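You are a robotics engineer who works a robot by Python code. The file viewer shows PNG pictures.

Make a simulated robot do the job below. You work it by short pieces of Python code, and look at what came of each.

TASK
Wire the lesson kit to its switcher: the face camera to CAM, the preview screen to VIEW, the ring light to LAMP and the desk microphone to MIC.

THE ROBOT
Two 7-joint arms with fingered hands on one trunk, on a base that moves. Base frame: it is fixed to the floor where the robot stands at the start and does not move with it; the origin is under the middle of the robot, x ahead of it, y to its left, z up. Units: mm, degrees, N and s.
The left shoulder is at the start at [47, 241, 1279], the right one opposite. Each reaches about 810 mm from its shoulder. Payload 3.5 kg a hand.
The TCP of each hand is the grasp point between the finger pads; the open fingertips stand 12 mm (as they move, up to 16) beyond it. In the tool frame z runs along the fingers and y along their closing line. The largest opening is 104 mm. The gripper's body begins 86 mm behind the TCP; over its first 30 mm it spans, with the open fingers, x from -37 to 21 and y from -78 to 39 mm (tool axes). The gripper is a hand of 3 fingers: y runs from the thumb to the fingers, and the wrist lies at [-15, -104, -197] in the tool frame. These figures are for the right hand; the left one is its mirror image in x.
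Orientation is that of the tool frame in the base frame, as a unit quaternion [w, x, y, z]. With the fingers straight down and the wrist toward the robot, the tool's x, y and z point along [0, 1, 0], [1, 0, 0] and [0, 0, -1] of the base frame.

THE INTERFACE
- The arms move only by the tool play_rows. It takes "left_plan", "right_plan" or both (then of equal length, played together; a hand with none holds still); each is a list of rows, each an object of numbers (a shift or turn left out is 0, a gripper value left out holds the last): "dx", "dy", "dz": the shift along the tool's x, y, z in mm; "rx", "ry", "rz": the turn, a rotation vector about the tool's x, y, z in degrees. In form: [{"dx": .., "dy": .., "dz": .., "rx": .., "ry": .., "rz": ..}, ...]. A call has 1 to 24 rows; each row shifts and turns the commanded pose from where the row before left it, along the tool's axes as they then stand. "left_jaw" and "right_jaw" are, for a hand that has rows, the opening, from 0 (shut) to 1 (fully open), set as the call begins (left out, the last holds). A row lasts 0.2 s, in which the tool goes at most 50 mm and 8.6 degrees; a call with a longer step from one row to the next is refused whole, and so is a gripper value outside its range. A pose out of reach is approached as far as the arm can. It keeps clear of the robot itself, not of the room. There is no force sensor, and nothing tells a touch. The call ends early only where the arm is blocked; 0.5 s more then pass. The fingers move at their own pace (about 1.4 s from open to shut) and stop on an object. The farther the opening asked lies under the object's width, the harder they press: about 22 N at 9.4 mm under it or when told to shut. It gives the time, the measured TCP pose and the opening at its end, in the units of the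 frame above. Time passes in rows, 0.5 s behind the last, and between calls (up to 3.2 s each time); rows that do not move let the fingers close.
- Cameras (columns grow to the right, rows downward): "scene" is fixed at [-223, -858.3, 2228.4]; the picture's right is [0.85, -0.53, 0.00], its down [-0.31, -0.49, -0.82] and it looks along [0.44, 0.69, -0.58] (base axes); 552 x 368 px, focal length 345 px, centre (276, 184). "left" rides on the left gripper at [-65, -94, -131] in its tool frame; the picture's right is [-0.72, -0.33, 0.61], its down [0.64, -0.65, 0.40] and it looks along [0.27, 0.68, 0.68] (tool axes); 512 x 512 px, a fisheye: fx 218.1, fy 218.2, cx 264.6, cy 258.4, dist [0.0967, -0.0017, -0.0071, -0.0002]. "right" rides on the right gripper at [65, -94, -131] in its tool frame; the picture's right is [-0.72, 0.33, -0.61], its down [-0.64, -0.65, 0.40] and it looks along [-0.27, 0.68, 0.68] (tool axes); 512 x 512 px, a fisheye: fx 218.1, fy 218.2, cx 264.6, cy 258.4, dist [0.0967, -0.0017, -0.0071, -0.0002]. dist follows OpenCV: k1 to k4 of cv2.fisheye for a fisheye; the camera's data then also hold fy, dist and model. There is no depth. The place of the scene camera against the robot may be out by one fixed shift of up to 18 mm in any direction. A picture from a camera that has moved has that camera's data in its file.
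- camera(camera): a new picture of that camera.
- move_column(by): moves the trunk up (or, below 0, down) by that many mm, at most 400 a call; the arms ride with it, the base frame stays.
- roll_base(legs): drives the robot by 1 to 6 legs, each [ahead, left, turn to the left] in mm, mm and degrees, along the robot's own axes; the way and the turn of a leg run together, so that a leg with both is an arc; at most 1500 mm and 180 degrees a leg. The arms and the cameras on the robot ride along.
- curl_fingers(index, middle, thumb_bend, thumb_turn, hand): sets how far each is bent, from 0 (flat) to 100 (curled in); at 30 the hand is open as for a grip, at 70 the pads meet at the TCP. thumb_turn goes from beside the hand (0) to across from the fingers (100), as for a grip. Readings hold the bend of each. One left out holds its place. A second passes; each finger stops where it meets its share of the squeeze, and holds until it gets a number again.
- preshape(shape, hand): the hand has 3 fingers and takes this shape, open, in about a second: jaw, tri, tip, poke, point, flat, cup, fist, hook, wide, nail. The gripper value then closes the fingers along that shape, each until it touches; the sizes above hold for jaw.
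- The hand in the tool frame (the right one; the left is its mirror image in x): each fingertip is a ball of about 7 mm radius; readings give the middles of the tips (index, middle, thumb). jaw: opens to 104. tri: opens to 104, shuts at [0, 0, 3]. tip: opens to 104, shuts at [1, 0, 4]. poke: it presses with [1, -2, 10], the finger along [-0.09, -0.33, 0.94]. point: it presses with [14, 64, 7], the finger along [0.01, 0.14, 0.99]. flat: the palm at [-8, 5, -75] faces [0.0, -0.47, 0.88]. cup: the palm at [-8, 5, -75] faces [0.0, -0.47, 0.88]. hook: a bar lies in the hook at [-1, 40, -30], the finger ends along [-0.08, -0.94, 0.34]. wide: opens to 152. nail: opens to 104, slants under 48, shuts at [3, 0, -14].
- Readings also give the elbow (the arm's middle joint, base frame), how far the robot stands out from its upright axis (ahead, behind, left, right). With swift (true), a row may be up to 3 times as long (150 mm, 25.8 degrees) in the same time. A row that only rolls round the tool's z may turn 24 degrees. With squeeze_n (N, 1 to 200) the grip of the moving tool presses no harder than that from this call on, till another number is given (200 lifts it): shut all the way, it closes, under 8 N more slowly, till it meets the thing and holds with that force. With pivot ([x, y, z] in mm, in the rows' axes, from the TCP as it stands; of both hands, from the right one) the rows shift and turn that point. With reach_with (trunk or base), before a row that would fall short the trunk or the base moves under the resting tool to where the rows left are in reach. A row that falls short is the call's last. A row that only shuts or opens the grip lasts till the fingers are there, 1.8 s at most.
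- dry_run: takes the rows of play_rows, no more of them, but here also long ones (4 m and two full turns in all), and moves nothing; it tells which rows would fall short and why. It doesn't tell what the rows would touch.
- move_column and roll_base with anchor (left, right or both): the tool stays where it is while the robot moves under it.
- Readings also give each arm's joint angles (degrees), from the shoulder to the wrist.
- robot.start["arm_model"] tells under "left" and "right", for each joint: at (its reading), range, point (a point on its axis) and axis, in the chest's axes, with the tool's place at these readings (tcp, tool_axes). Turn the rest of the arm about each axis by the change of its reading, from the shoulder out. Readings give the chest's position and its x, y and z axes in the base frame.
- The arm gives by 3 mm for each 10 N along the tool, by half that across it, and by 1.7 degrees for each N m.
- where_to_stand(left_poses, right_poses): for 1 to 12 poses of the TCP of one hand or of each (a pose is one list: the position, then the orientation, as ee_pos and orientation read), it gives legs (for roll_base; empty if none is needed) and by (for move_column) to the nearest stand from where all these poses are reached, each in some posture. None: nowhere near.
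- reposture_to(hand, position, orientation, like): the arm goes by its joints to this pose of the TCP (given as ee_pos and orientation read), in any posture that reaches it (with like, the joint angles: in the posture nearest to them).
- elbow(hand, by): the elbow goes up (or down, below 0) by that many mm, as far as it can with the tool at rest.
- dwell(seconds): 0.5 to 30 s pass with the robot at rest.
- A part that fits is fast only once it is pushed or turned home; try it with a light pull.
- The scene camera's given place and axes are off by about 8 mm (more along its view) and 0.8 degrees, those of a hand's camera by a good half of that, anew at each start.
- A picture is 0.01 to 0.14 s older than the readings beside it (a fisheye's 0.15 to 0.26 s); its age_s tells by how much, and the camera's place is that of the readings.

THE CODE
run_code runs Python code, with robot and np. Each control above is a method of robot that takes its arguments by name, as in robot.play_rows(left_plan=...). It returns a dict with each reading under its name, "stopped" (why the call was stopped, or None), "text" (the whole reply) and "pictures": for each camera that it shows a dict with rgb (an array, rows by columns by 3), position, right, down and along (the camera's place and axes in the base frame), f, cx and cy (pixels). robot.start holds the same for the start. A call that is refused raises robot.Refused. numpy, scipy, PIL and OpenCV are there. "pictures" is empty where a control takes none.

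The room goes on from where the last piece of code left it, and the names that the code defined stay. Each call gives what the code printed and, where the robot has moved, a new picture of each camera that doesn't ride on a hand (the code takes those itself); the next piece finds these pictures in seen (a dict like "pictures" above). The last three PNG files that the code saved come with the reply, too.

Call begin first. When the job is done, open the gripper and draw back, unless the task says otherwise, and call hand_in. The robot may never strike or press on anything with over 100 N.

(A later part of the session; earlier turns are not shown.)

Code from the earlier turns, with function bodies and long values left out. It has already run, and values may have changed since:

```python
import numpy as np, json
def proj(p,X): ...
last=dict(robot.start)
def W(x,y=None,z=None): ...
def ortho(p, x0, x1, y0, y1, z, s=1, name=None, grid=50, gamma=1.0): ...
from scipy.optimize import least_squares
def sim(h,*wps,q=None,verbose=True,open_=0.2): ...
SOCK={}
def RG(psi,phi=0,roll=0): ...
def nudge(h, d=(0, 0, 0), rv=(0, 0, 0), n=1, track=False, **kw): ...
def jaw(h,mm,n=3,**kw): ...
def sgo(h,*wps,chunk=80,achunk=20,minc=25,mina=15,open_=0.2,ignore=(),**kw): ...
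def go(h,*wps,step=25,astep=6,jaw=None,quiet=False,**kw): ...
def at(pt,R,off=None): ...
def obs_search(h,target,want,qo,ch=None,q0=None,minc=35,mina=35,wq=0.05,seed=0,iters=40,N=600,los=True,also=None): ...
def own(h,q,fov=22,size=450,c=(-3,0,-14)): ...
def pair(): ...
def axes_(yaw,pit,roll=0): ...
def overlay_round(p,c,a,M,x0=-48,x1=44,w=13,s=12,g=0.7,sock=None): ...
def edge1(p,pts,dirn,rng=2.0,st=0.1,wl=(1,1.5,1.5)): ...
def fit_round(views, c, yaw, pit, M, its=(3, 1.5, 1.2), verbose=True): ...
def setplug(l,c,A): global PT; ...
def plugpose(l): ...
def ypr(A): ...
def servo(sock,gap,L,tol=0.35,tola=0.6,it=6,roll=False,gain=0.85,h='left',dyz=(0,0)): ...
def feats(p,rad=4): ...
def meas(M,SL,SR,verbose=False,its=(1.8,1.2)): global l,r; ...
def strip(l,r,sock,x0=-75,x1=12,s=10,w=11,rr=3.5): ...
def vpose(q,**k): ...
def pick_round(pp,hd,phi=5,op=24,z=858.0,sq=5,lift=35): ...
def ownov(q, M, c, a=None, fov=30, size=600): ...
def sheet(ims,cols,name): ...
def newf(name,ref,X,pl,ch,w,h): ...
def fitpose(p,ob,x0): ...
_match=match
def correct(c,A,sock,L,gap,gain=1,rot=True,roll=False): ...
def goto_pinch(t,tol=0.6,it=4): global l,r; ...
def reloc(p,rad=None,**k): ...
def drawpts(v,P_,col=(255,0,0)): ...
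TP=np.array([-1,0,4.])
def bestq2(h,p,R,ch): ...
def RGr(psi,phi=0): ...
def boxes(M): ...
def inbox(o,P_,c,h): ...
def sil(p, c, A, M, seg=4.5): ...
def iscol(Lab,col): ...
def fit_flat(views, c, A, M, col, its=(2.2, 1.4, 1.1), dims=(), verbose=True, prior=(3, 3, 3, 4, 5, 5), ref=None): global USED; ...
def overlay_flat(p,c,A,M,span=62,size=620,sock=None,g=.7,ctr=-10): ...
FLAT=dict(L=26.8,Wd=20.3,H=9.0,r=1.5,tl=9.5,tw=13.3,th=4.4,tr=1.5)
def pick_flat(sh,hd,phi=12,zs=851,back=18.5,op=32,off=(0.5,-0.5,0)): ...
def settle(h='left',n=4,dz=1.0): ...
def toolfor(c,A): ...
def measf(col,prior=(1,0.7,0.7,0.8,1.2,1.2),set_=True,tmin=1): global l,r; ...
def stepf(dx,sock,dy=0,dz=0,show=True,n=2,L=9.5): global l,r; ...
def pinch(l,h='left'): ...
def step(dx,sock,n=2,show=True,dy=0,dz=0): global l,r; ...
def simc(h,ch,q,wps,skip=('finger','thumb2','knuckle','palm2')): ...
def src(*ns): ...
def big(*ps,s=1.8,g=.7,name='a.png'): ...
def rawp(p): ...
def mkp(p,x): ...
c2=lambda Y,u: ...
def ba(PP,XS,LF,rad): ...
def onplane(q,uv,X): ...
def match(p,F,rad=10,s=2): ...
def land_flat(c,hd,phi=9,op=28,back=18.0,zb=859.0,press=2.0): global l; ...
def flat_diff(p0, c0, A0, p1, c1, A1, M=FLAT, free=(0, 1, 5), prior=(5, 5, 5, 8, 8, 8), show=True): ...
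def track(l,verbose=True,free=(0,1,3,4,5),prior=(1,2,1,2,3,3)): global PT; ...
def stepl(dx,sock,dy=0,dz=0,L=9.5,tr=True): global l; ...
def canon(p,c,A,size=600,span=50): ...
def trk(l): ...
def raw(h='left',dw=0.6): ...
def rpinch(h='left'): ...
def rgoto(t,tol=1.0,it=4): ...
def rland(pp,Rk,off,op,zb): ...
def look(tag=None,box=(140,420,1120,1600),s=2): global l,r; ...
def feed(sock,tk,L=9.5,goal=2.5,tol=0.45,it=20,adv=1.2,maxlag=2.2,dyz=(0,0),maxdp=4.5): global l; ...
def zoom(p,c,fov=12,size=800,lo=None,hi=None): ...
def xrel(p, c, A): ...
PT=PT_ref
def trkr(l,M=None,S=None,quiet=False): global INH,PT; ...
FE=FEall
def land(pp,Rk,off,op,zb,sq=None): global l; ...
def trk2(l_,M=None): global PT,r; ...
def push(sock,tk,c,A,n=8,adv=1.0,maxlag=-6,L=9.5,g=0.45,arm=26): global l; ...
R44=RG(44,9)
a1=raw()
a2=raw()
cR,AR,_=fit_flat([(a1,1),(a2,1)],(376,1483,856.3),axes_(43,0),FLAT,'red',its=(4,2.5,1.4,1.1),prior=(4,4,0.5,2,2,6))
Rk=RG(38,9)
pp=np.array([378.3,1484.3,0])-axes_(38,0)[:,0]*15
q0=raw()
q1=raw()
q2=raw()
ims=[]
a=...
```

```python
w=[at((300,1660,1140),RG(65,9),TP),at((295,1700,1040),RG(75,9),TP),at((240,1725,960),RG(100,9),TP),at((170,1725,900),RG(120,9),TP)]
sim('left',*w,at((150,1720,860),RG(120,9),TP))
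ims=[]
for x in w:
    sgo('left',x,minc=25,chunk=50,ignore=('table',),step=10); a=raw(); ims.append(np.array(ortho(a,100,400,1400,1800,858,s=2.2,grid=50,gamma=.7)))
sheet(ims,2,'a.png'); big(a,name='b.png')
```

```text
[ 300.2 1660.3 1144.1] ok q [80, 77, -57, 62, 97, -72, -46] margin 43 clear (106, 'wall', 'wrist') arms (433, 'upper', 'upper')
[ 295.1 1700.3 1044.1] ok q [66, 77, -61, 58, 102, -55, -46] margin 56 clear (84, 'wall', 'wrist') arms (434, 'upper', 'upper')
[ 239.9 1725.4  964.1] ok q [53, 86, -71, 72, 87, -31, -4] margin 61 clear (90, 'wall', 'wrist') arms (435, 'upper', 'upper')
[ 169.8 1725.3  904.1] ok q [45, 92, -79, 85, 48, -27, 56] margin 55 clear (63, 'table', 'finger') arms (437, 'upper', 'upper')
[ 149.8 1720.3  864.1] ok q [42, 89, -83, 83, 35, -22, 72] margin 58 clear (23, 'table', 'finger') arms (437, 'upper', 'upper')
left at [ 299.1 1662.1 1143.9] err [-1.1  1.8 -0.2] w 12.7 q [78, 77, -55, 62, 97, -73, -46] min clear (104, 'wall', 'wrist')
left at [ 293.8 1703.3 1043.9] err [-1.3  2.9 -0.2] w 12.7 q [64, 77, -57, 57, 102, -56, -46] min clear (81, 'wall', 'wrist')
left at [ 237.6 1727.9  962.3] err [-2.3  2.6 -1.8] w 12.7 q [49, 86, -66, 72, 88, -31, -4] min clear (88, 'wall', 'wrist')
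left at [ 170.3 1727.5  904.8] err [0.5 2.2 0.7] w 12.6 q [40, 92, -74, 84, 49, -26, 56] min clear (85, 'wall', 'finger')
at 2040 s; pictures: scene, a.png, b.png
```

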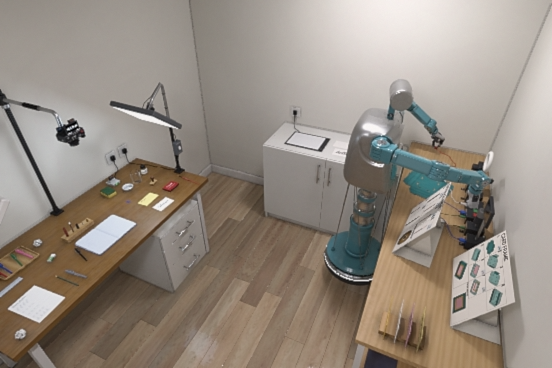

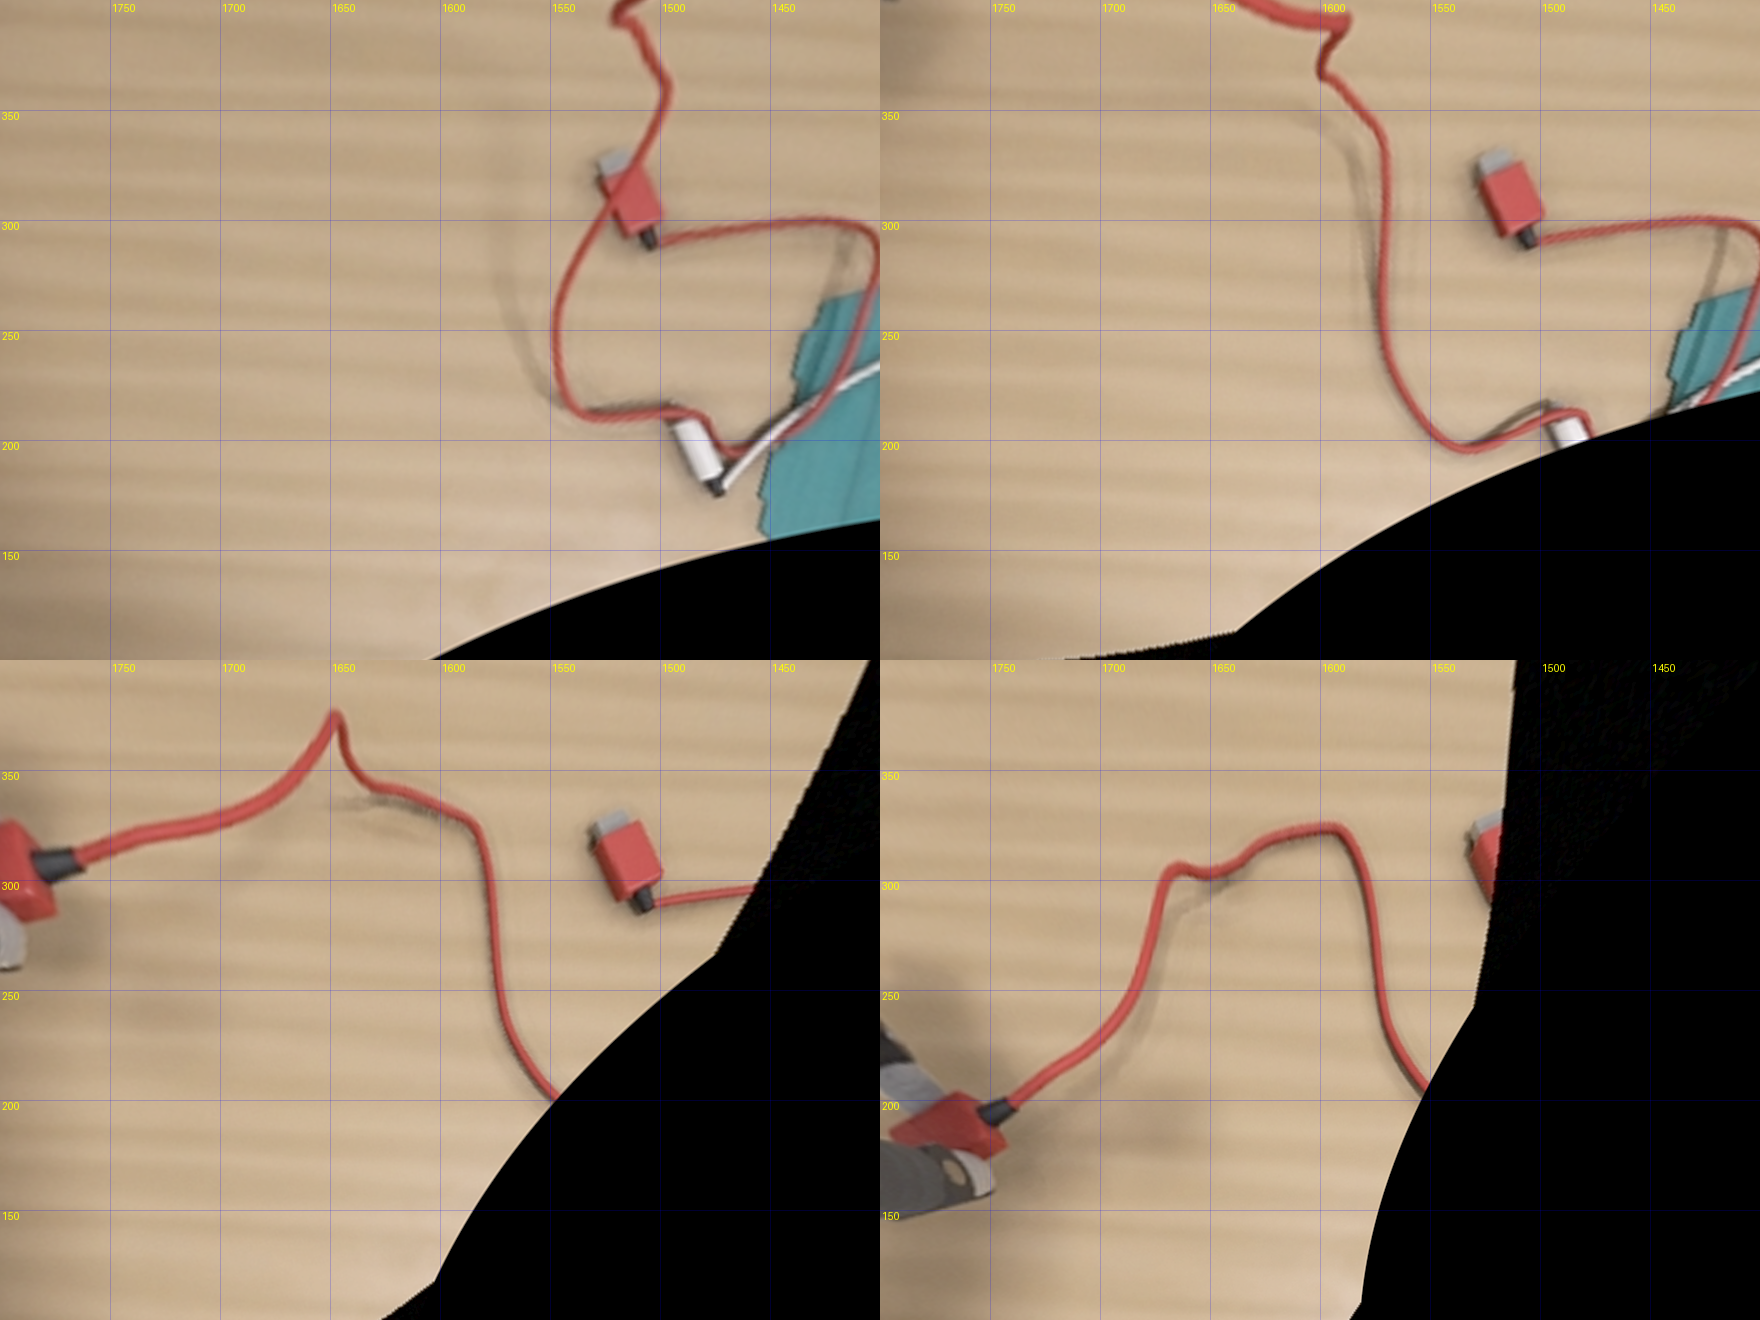

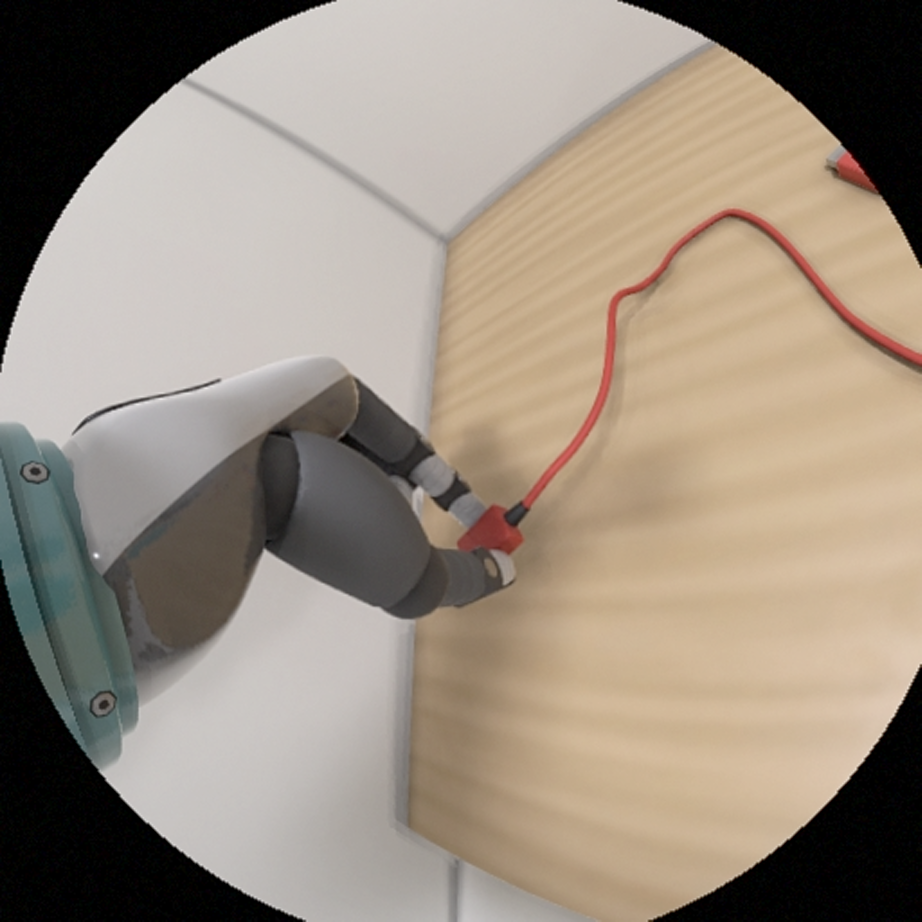

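```python
Rk=RG(120,9)
go('left',at((170,1722,867),Rk,TP),step=6,quiet=True); go('left',at((170,1722,858),Rk,TP),step=2.5); print(rpinch())
jaw('left',29,5); go('left',at((170,1722,885),Rk,TP),step=6,quiet=True); a=raw(); o=own('left',a,fov=60,size=600,c=(-1,0,20))
sgo('left',at((200,1690,940),RG(100,9),TP),at((270,1570,960),RG(60,12),TP),at((315,1455,925),RG(30,18),TP),minc=25,chunk=60,ignore=('table',)); a1=raw()
sheet([np.array(ortho(a1,150,360,1380,1620,858,s=4,grid=50,gamma=.7)),o],2,'a.png')
```

```text
left at [ 169.6 1725.3  862.5] err [-0.2  3.   0.4] [-0.2 -0.2 -0.3] w 13.5
[ 169.  1724.9  859. ]
left at [ 311.9 1458.7  930. ] err [-2.9  3.8  0.9] w 27.5 q [49, 70, -61, 87, 99, -39, -64] min clear (101, 'camhead', 'knuckle')
at 2056 s; pictures: scene, a.png
```

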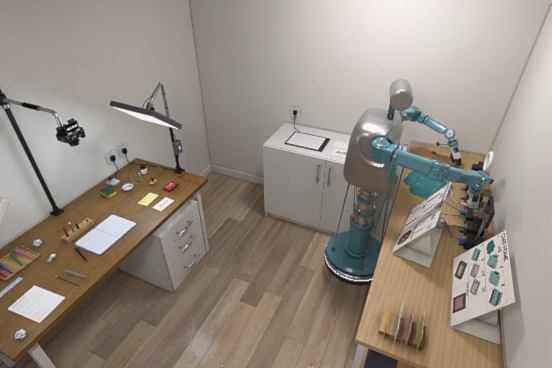

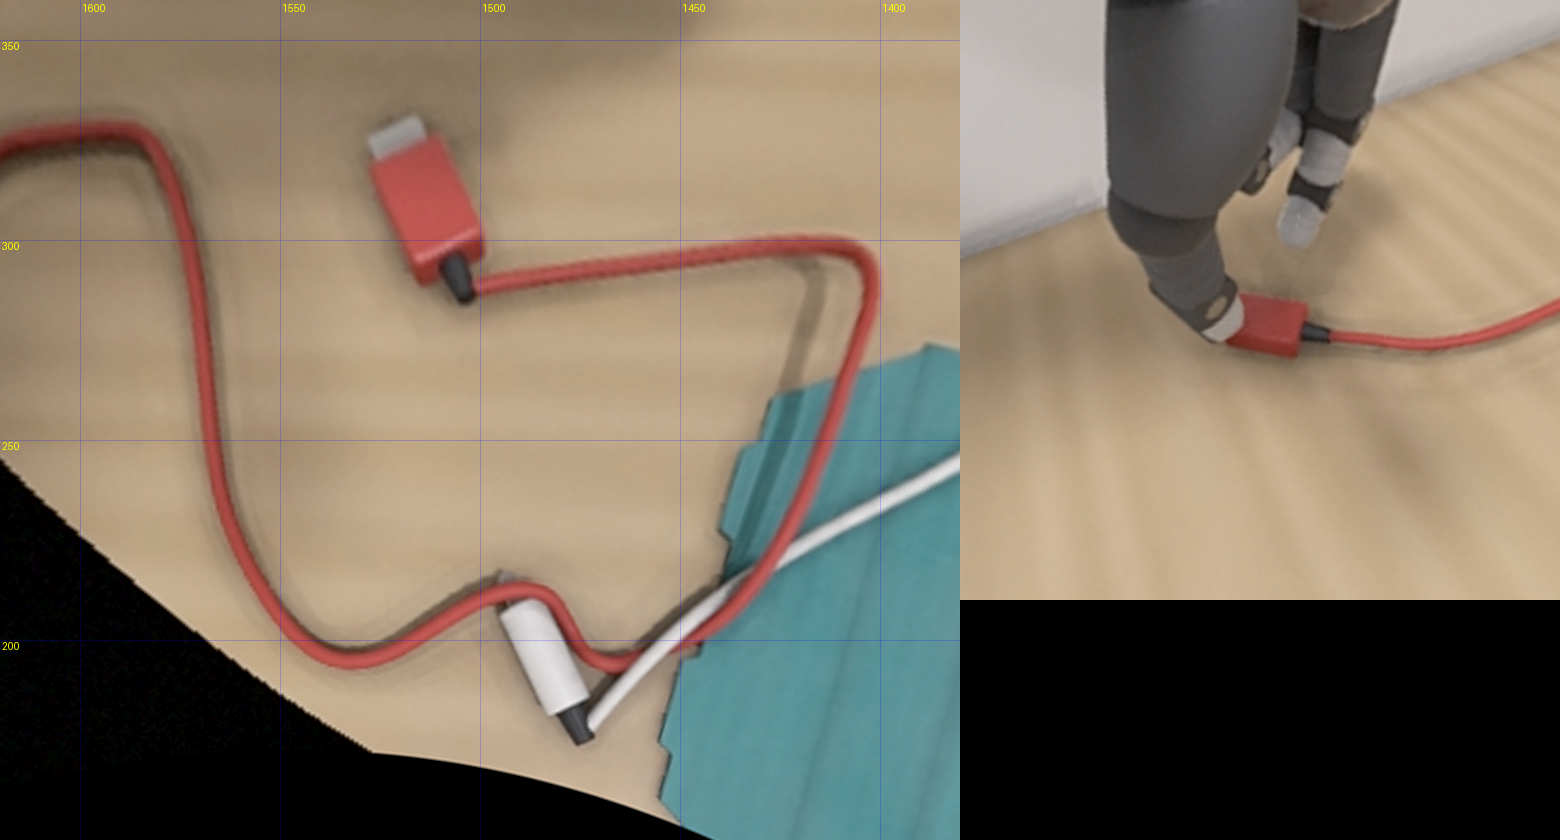

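```python
Rk=RG(25,20)
sgo('left',at((330,1485,895),Rk,TP),minc=25,chunk=40,ignore=('table',)); a2=raw()
cR,AR,_=fit_flat([(a1,1),(a2,1)],(320,1519,856.3),axes_(25,0),FLAT,'red',its=(4,2.5,1.4,1.1),prior=(4,4,0.5,1,1,6))
o=[overlay_flat(v,cR,AR,FLAT) for v in (a1,a2)]
hd=ypr(AR)[0]; print(hd); sheet(o,2,'a.png')
```

```text
left at [ 327.4 1487.8  898.4] err [-2.2  3.  -0.7] w 27.5 q [46, 64, -57, 73, 109, -42, -86] min clear (109, 'boxes', 'finger')
shoulder [323.16, 1518.88, 853.73] ypr [23.5, -2.1, -3.9] tip [331.87, 1522.66, 853.39] n 34 mad 0.14 sd [0.34, 0.1, 0.37, 1.21, 0.71, 0.41] {}
23.483825541748352
at 2058 s; pictures: scene, a.png
```

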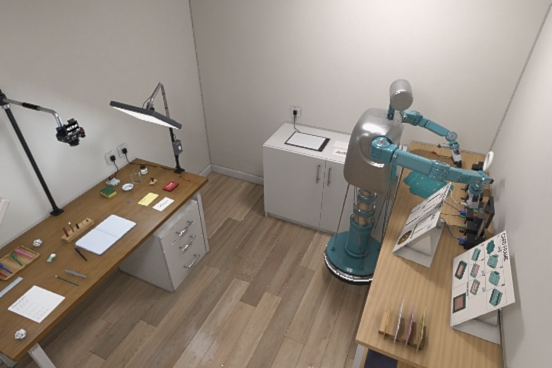

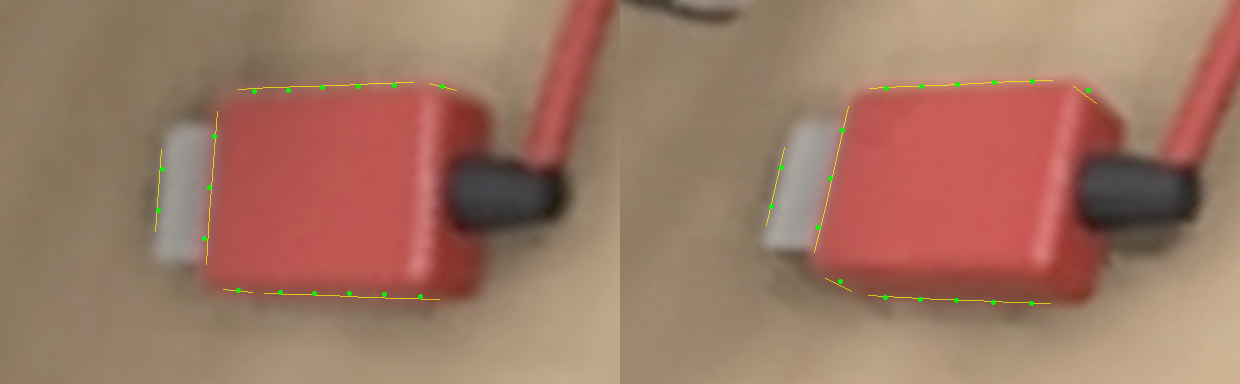

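```python
Rk=RG(24.5,20); pp=np.array([321.6,1519.5,0])-axes_(24.5,0)[:,0]*17.5
rland(pp,Rk,TP,29,859); q0=raw()
nudge('left',(0,0,1.5),track=True); jaw('left',0,6,squeeze_n=15); print(last['left_width']); q1=raw()
for k in range(3): nudge('left',(0,0,7),n=2,track=True)
q2=raw(); print(last['left_width'])
sheet([own('left',p,fov=34,size=500,c=(-1,0,4)) for p in (q0,q1,q2)],3,'a.png')
sim('left',at((270,1460,950),RG(20,20),TP),at((190,1380,970),RG(10,20),TP),at((170,1300,930),RG(0,20),TP),at((190,1200,915),RG(0,20),TP),at((250,1100,915),RG(0,20),TP),at((320,1055,900),RG(0,20),TP))
```

```text
left at [ 306.3 1514.7  887. ] err [ 1.   2.7 -1.1] w 27.5 q [41, 66, -54, 71, 115, -43, -94] min clear (149, 'boxes', 'finger')
z [864.1 863.1 861.4 860.2 859.9 859.7] lag [1.8 2.3 2.1 2.4 3.6 4.9] xy err [-0.8 -1.2]
12.1
13.8
[ 269.6 1459.9  954.1] ok q [42, 78, -55, 96, 109, -41, -78] margin 48 clear (64, 'table', 'finger') arms (429, 'knuckle', 'thumb2')
[ 189.6 1379.9  974.1] ok q [38, 88, -57, 120, 102, -34, -69] margin 24 clear (117, 'table', 'finger') arms (383, 'finger', 'thumb2')
[ 169.6 1300.   934.1] ok q [37, 77, -61, 124, 84, -36, -61] margin 20 clear (92, 'table', 'finger') arms (330, 'finger', 'thumb2')
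[ 189.6 1200.   919.1] ok q [40, 56, -63, 123, 61, -46, -39] margin 21 clear (77, 'table', 'finger') arms (243, 'knuckle', 'thumb2')
[ 249.6 1100.   919.1] ok q [48, 34, -65, 107, 55, -54, -35] margin 37 clear (77, 'table', 'finger') arms (134, 'knuckle', 'thumb2')
[ 319.6 1055.   904.1] ok q [54, 20, -66, 84, 61, -51, -45] margin 43 clear (62, 'boxes', 'finger') arms (63, 'knuckle', 'thumb2')
at 2072 s; pictures: scene, a.png
```

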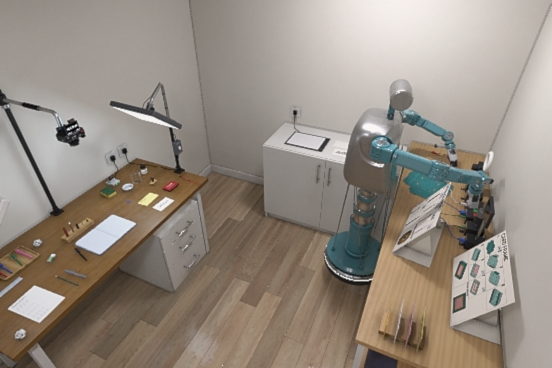

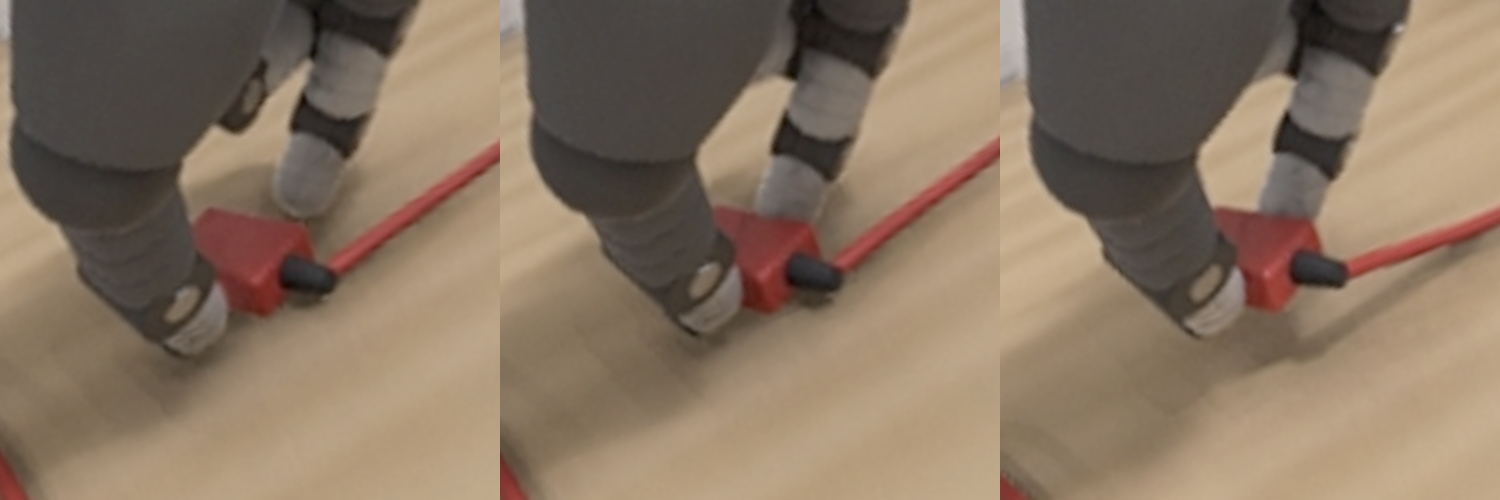

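```python
ims=[]
for x in (at((270,1465,950),RG(30,20),TP),at((200,1410,985),RG(40,15),TP),at((160,1340,965),RG(40,12),TP),at((160,1275,925),RG(40,12),TP)):
    sgo('left',x,minc=25,chunk=50,ignore=('table',),step=10); a=raw(); ims.append(np.array(ortho(a,80,340,1260,1600,858,s=2.5,grid=50,gamma=.7)))
sheet(ims,2,'a.png'); big(a,name='b.png')
```

```text
left at [ 269.2 1468.4  955.2] err [-0.4  3.6  1.1] w 11.8 q [43, 81, -59, 100, 100, -34, -61] min clear (134, 'camhead', 'knuckle')
left at [ 198.6 1412.4  988.9] err [-1.3  2.5 -0.2] w 11.8 q [42, 93, -60, 126, 73, -31, -16] min clear (141, 'camhead', 'finger')
left at [ 159.5 1340.6  969.8] err [-0.6  0.5  0.7] w 11.1 q [39, 87, -62, 137, 49, -37, 9] min clear (169, 'camhead', 'finger')
left at [ 158.5 1276.7  930.6] err [-1.7  1.6  1.5] w 11.1 q [37, 72, -67, 136, 31, -48, 21] min clear (159, 'cab', 'cam')
at 2086 s; pictures: scene, a.png, b.png
```

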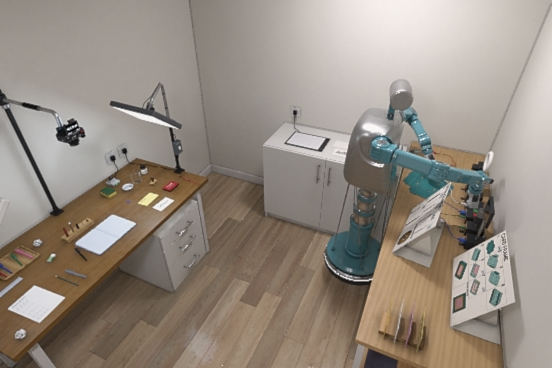

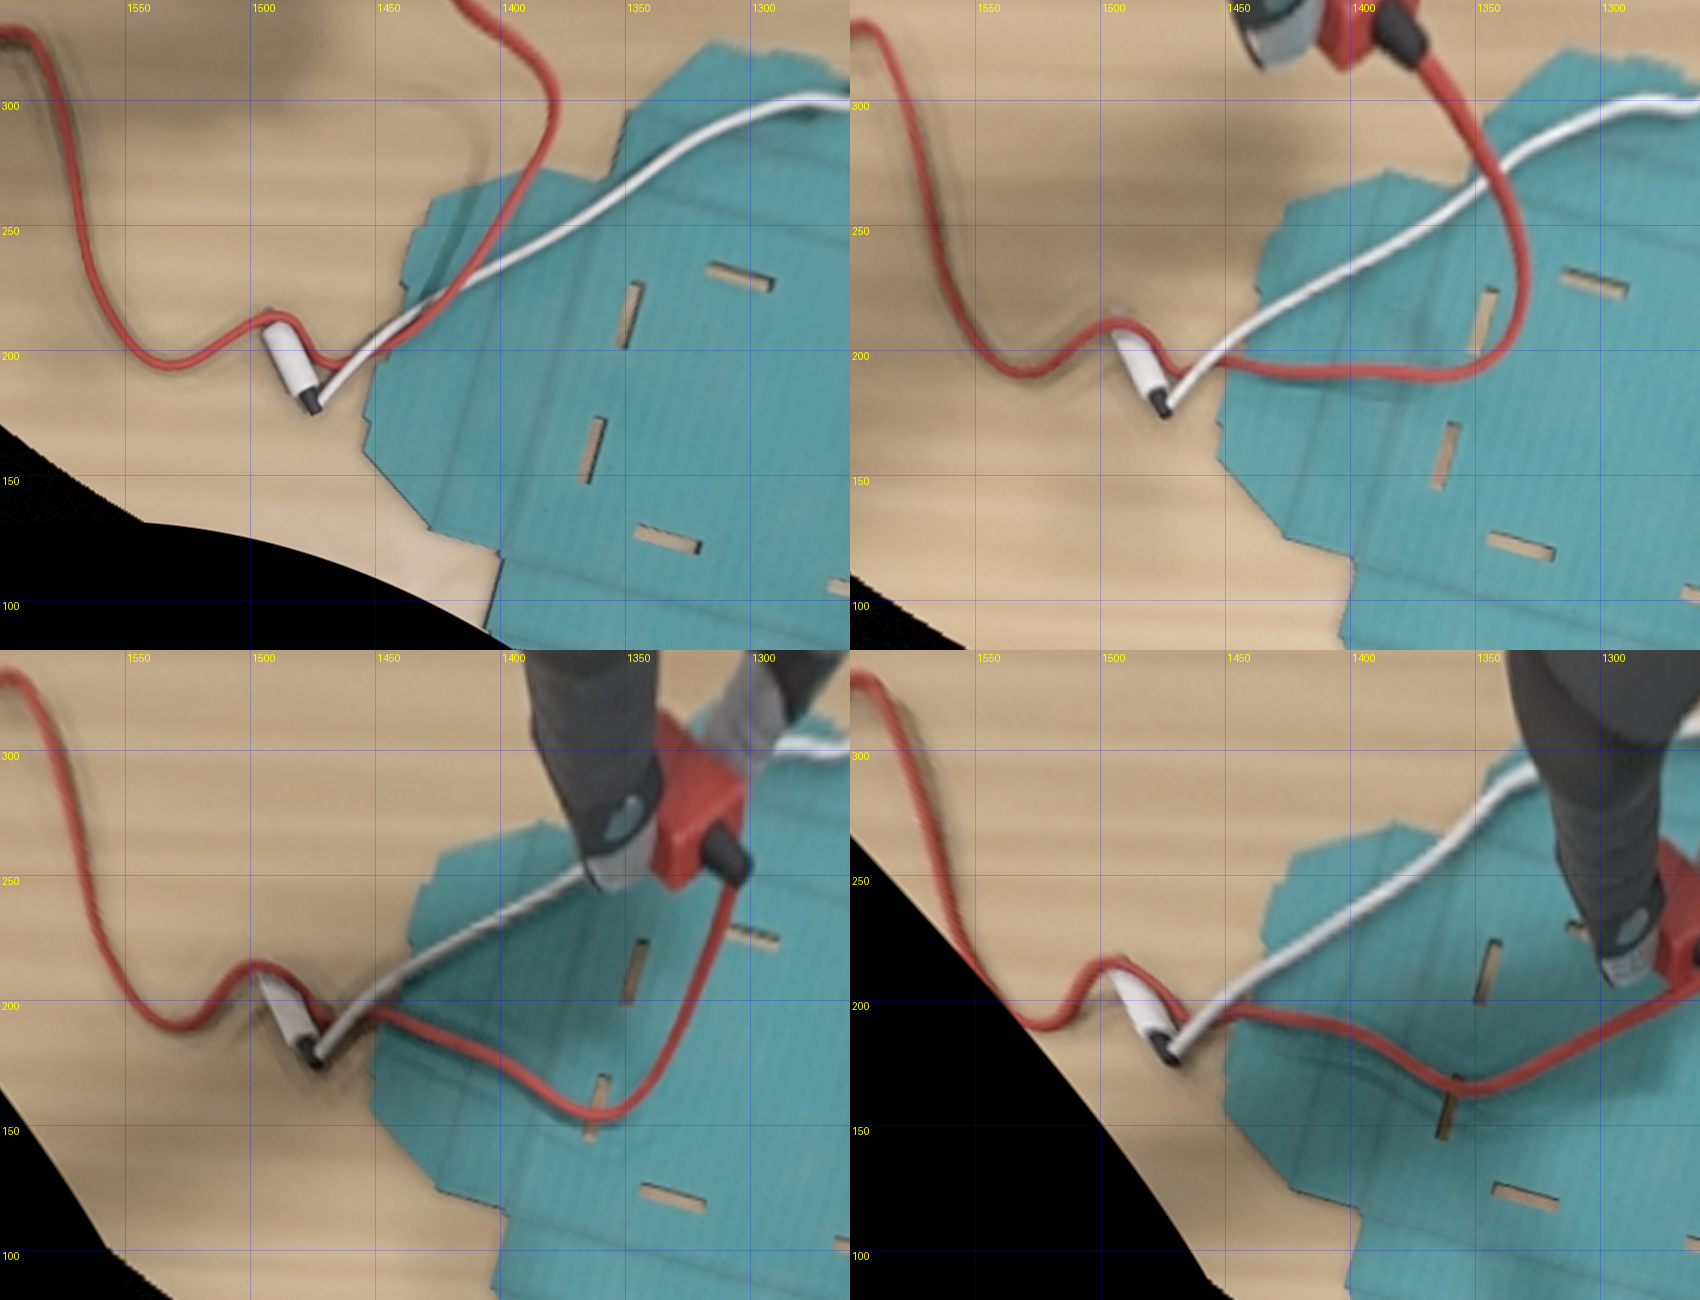

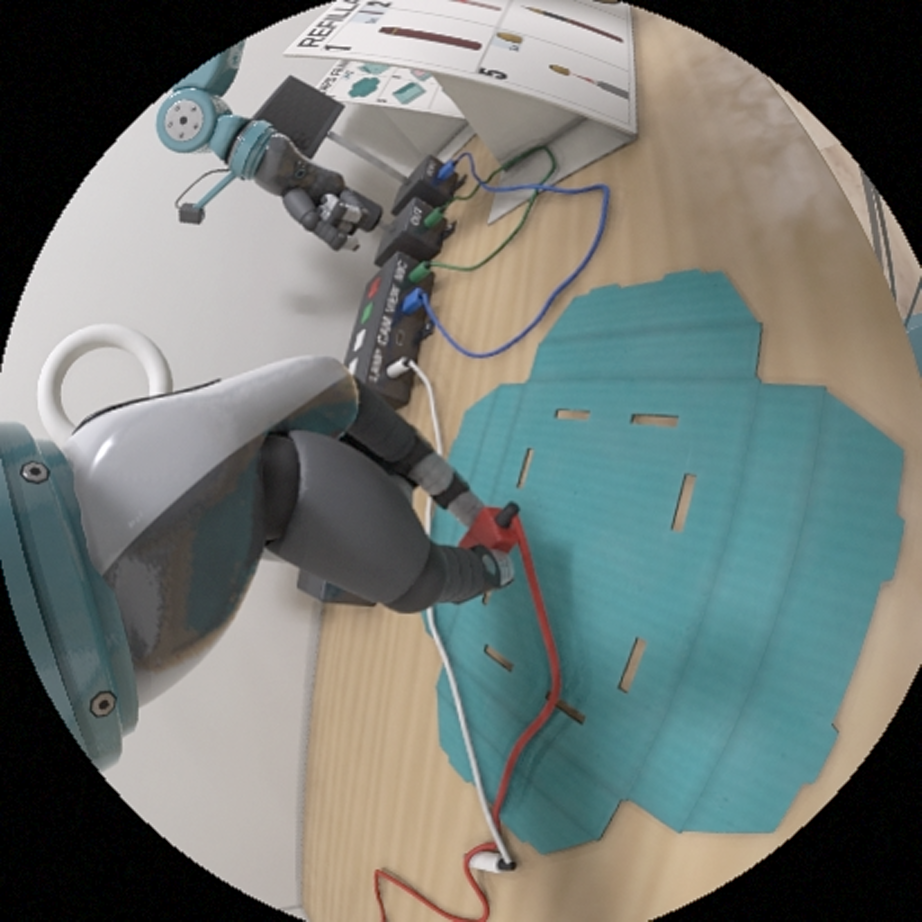

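```python
ims=[own('left',a,fov=34,size=450,c=(-1,0,4))]
for x in (at((185,1215,895),RG(20,12),TP),at((210,1160,888),RG(5,12),TP),at((240,1105,888),RG(0,12),TP),at((270,1058,880),RG(0,12),TP)):
    sgo('left',x,minc=20,chunk=40,ignore=('table',),step=8); a=raw(); ims.append(own('left',a,fov=34,size=450,c=(-1,0,4)))
    if last['left_width']<6: break
sheet(ims,3,'a.png'); big(a,name='b.png')
```

```text
left at [ 185.9 1216.9  898.7] err [ 0.7  1.8 -0.4] w 11.1 q [46, 58, -74, 123, 47, -44, -7] min clear (152, 'cab', 'cam')
left at [ 210.1 1164.1  892.9] err [0.  4.1 0.8] w 11.8 q [53, 48, -78, 112, 63, -44, -28] min clear (156, 'camhead', 'roll')
left at [ 240.3 1107.7  891.8] err [ 0.1  2.7 -0.3] w 13.0 q [58, 36, -80, 101, 68, -46, -34] min clear (135, 'boxes', 'finger')
left at [ 270.4 1060.6  885.6] err [0.3 2.6 1.5] w 13.9 q [60, 25, -80, 89, 69, -46, -36] min clear (105, 'boxes', 'finger')
at 2099 s; pictures: scene, a.png, b.png
```

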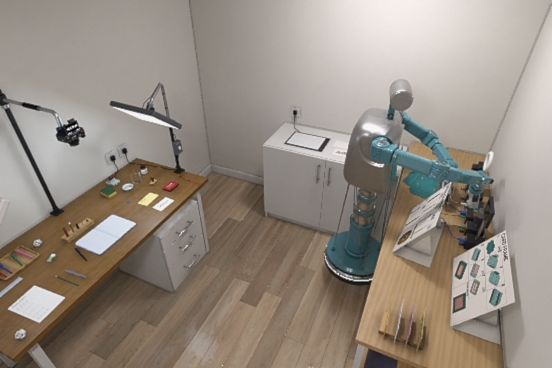

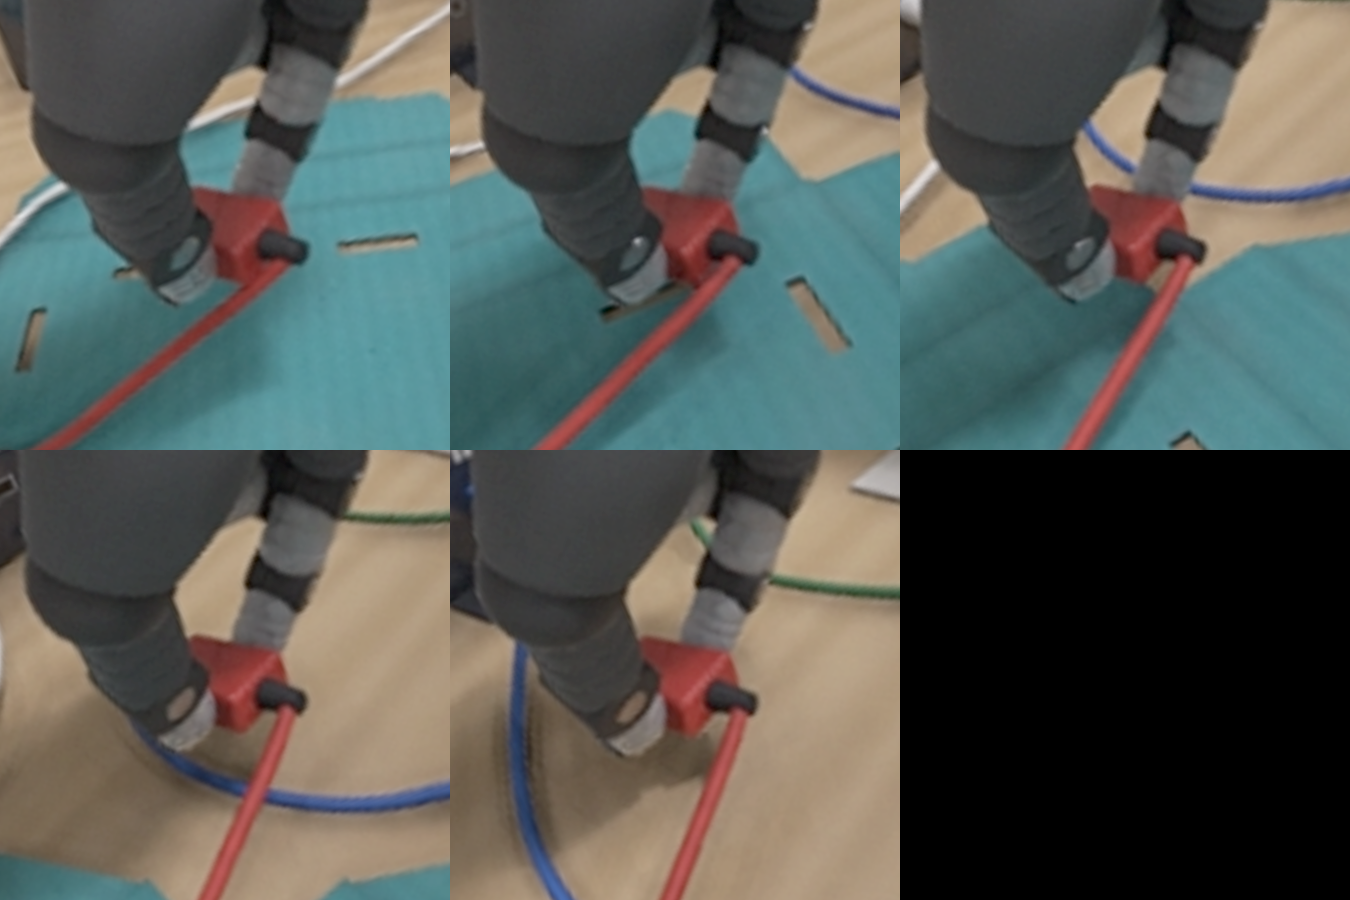

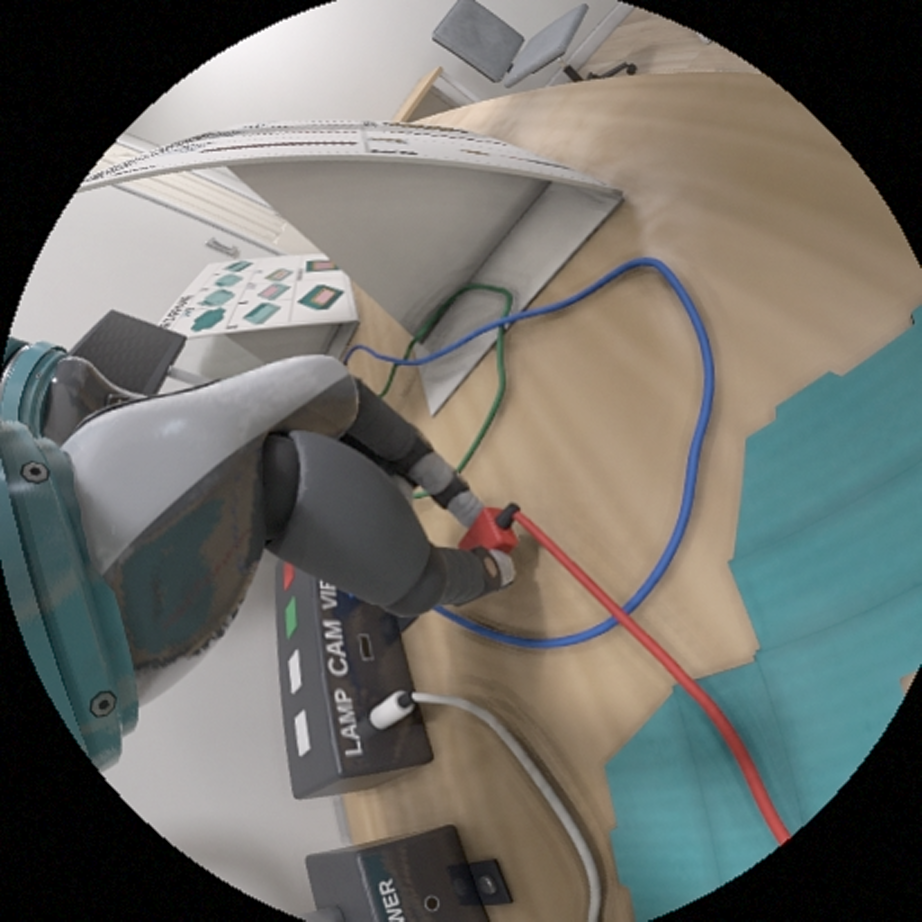

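```python
sock=SOCK['CAM']
sgo('left',at((300,1065,895),RG(0,20),TP),minc=20,chunk=40,ignore=('table',),step=8)
l,r=pair(); print(l['nf'],r['nf'],l['shift']); feats(l); v=vpose(l); c0=v[0]+v[1]@TP+(17.5,0,-3.5)
c1,A1,_=fit_flat([(l,None),(r,1)],c0,np.eye(3),FLAT,'red',its=(3,2,1.4,1.1),prior=(2,2,2,4,4,4)); setplug(l,c1,A1); print(PT[0])
sheet([overlay_flat(p,c1,A1,FLAT) for p in (l,r)],2,'a.png'); big(l,r,name='b.png')
```

```text
left at [ 299.9 1067.4  897.9] err [ 0.3  2.4 -1.2] w 13.9 q [60, 26, -79, 89, 64, -44, -36] min clear (80, 'boxes', 'finger')
8 4 [ 2.   1.2 -1.  -0.1  0.  -0.5]
   sPOWER [-0.25, 0.03] 0.85;   tLAMP [0.07, 0.26] 0.97;   b1 [0.16, -0.16] 0.99;   corner [-0.09, -0.04] 0.84;   tl1 [-0.77, 0.03] 1.0;   tl2 [0.52, -0.83] 0.99;   tl3 [-0.07, 0.28] 1.0;   fP [0.14, 0.4] 0.93;[ 2.   1.2 -1.  -0.1  0.  -0.5]
shoulder [316.64, 1066.94, 891.41] ypr [-0.1, 1.8, -0.9] tip [326.14, 1066.92, 891.71] n 12 mad 0.06 sd [0.26, 0.22, 0.32, 2.07, 1.2, 0.81] {}
[11.8  0.7 12. ]
at 2101 s; pictures: scene, a.png, b.png
```

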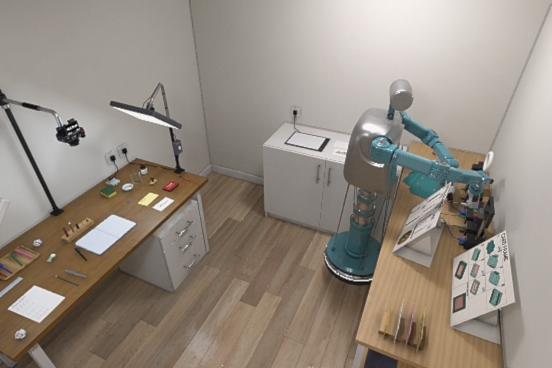

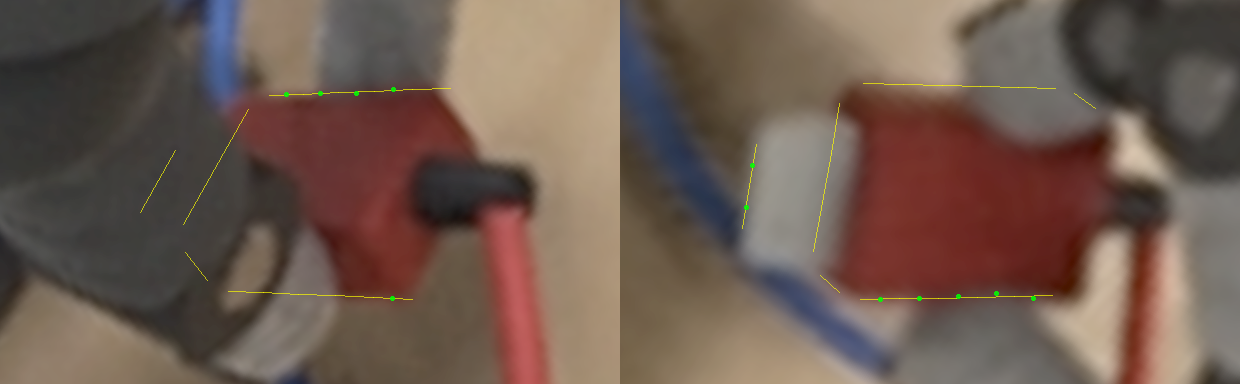

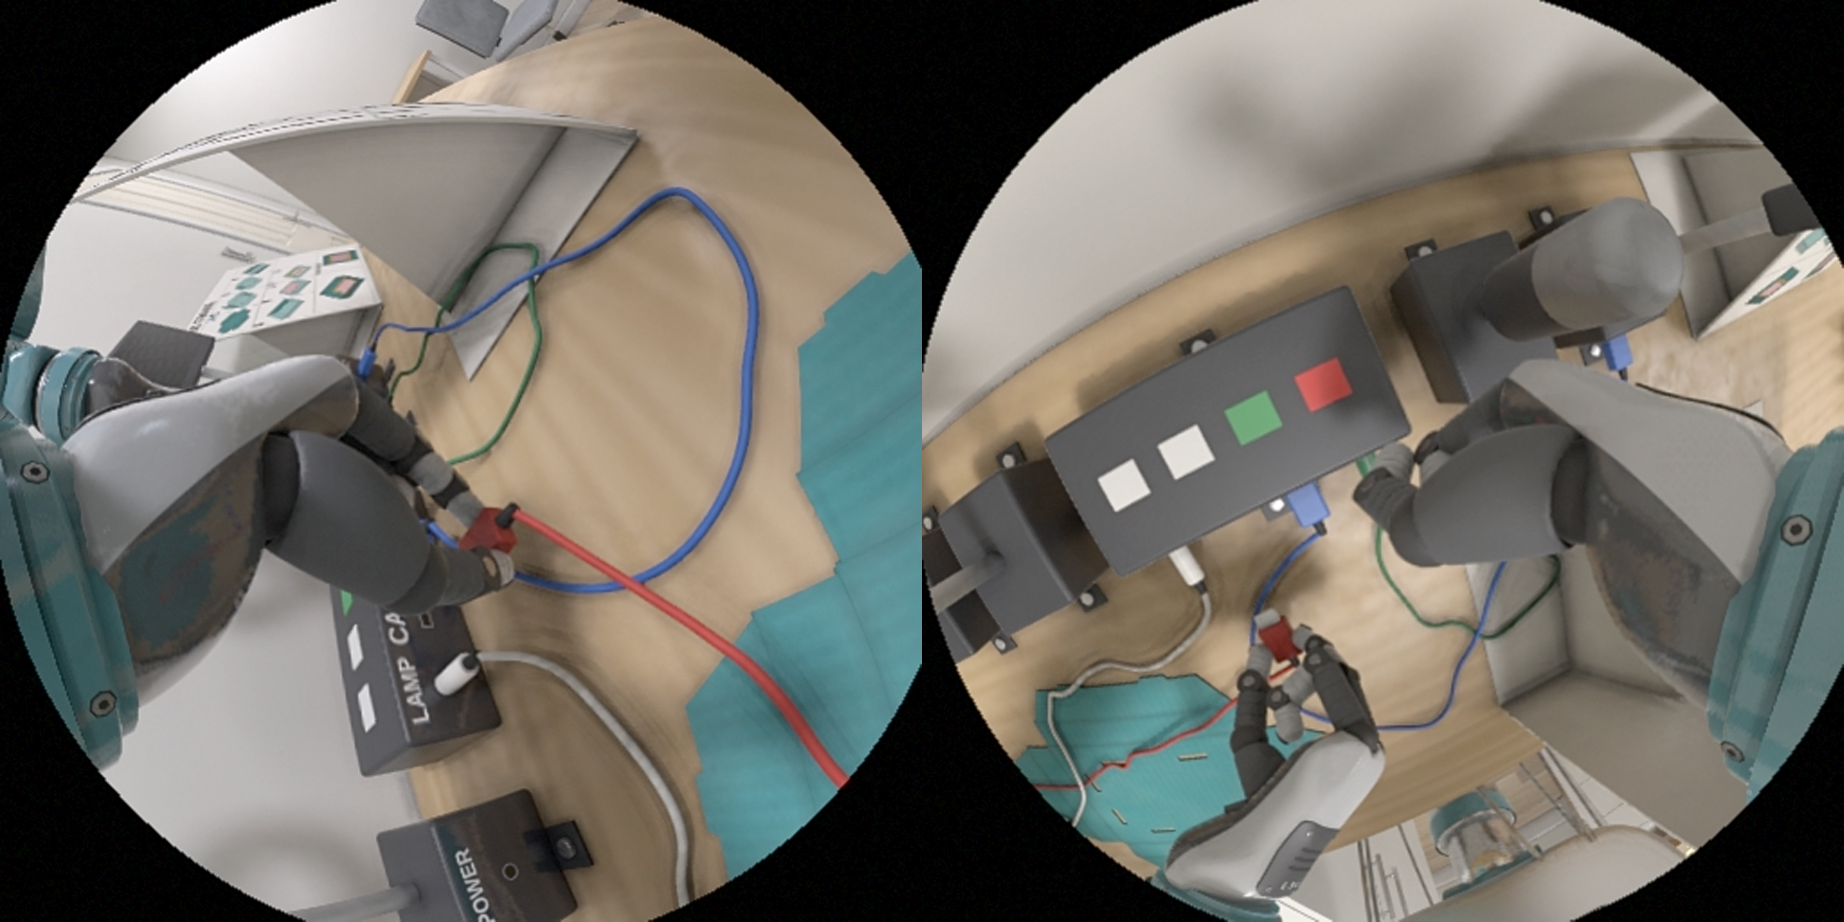

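```python
def reteal(p,names=('tl1','tl2','tl3')):
    global FE
    keep={n:FE.pop(n) for n in names if n in FE}; q=reloc(rawp(p)); print('fix without blank',q['nf'],np.round(q['shift'],2))
    for n,F in keep.items():
        m=_match(q,F,5)
        if m and m[1]>0.85:
            s=least_squares(lambda v:proj(q,W((v[0],v[1],F['X'][2])))-m[0],F['X'][:2]); print(n,np.round(s.x-F['X'][:2],2)); F=dict(F); F['X']=np.r_[s.x,F['X'][2]]; FE[n]=F
    return reloc(rawp(p))
l=reteal(l); feats(l)
v=vpose(l); c1,A1,_=fit_flat([(l,None),(r,1)],c1,A1,FLAT,'red',its=(2,1.4,1.1),prior=(2,2,2,4,4,4)); setplug(l,c1,A1); print(PT[0])
qL=sim('left',at(sock-(16,0,-4),RG(0,20),TP))
res=[]
for seed,want in enumerate([(430,960,1120),(440,970,1140),(420,940,1100)]):
    res.append(obs_search('right',(365,1053,882),want,qL,minc=28,mina=38,seed=seed,wq=0.15,also=(434,1050,912)))
sheet([overlay_flat(p,c1,A1,FLAT) for p in (l,r)],2,'a.png')
```

```text
fix without blank 5 [ 1.2  0.4 -1.3 -0.1 -0.1 -0.3]
tl1 [ 0.1 -0.7]
tl2 [-1.  -0.7]
tl3 [-0.1 -0.4]
   sPOWER [-0.2, -0.06] 0.86;   tLAMP [0.01, 0.0] 0.98;   b1 [0.05, -0.27] 0.99;   corner [-0.13, 0.05] 0.84;   fP [0.25, 0.24] 0.92;   tl1 [0.16, -0.01] 1.0;   tl2 [-0.06, 0.11] 0.99;   tl3 [-0.03, -0.01] 1.0;[ 1.3  0.4 -1.2 -0.1 -0.1 -0.3]
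shoulder [316.74, 1066.84, 891.65] ypr [-0.1, 1.8, -0.8] tip [326.24, 1066.82, 891.95] n 12 mad 0.05 sd [0.26, 0.22, 0.32, 2.04, 1.19, 0.82] {}
[12.2  0.4 11.8]
[ 374.2 1053.3  889.1] ok q [64, 14, -77, 63, 80, -42, -58] margin 37 clear (5, 'boxes', 'finger') arms (47, 'palm2', 'thumb2')
[92, 17, -110, 56, 114, -77, 105] {'cam': array([ 430.,  960., 1120.]), 'dist': 264, 'clear': 28, 'arms': 38, 'margin': 37, 'off': 27, 'mask': 73, 'J': 3} tcp [343. 965. 976.] z [-0.34, 0.67, -0.66]
[94, 14, -110, 53, 115, -78, 106] {'cam': array([ 440.,  970., 1140.]), 'dist': 281, 'clear': 28, 'arms': 38, 'margin': 37, 'off': 23, 'mask': 58, 'J': 3} tcp [355. 975. 995.] z [-0.32, 0.67, -0.67]
[91, 20, -110, 60, 106, -77, 105] {'cam': array([ 420.,  940., 1100.]), 'dist': 252, 'clear': 28, 'arms': 69, 'margin': 37, 'off': 38, 'mask': 110, 'J': 3} tcp [337. 928. 954.] z [-0.35, 0.59, -0.73]
at 2101 s; pictures: a.png
```

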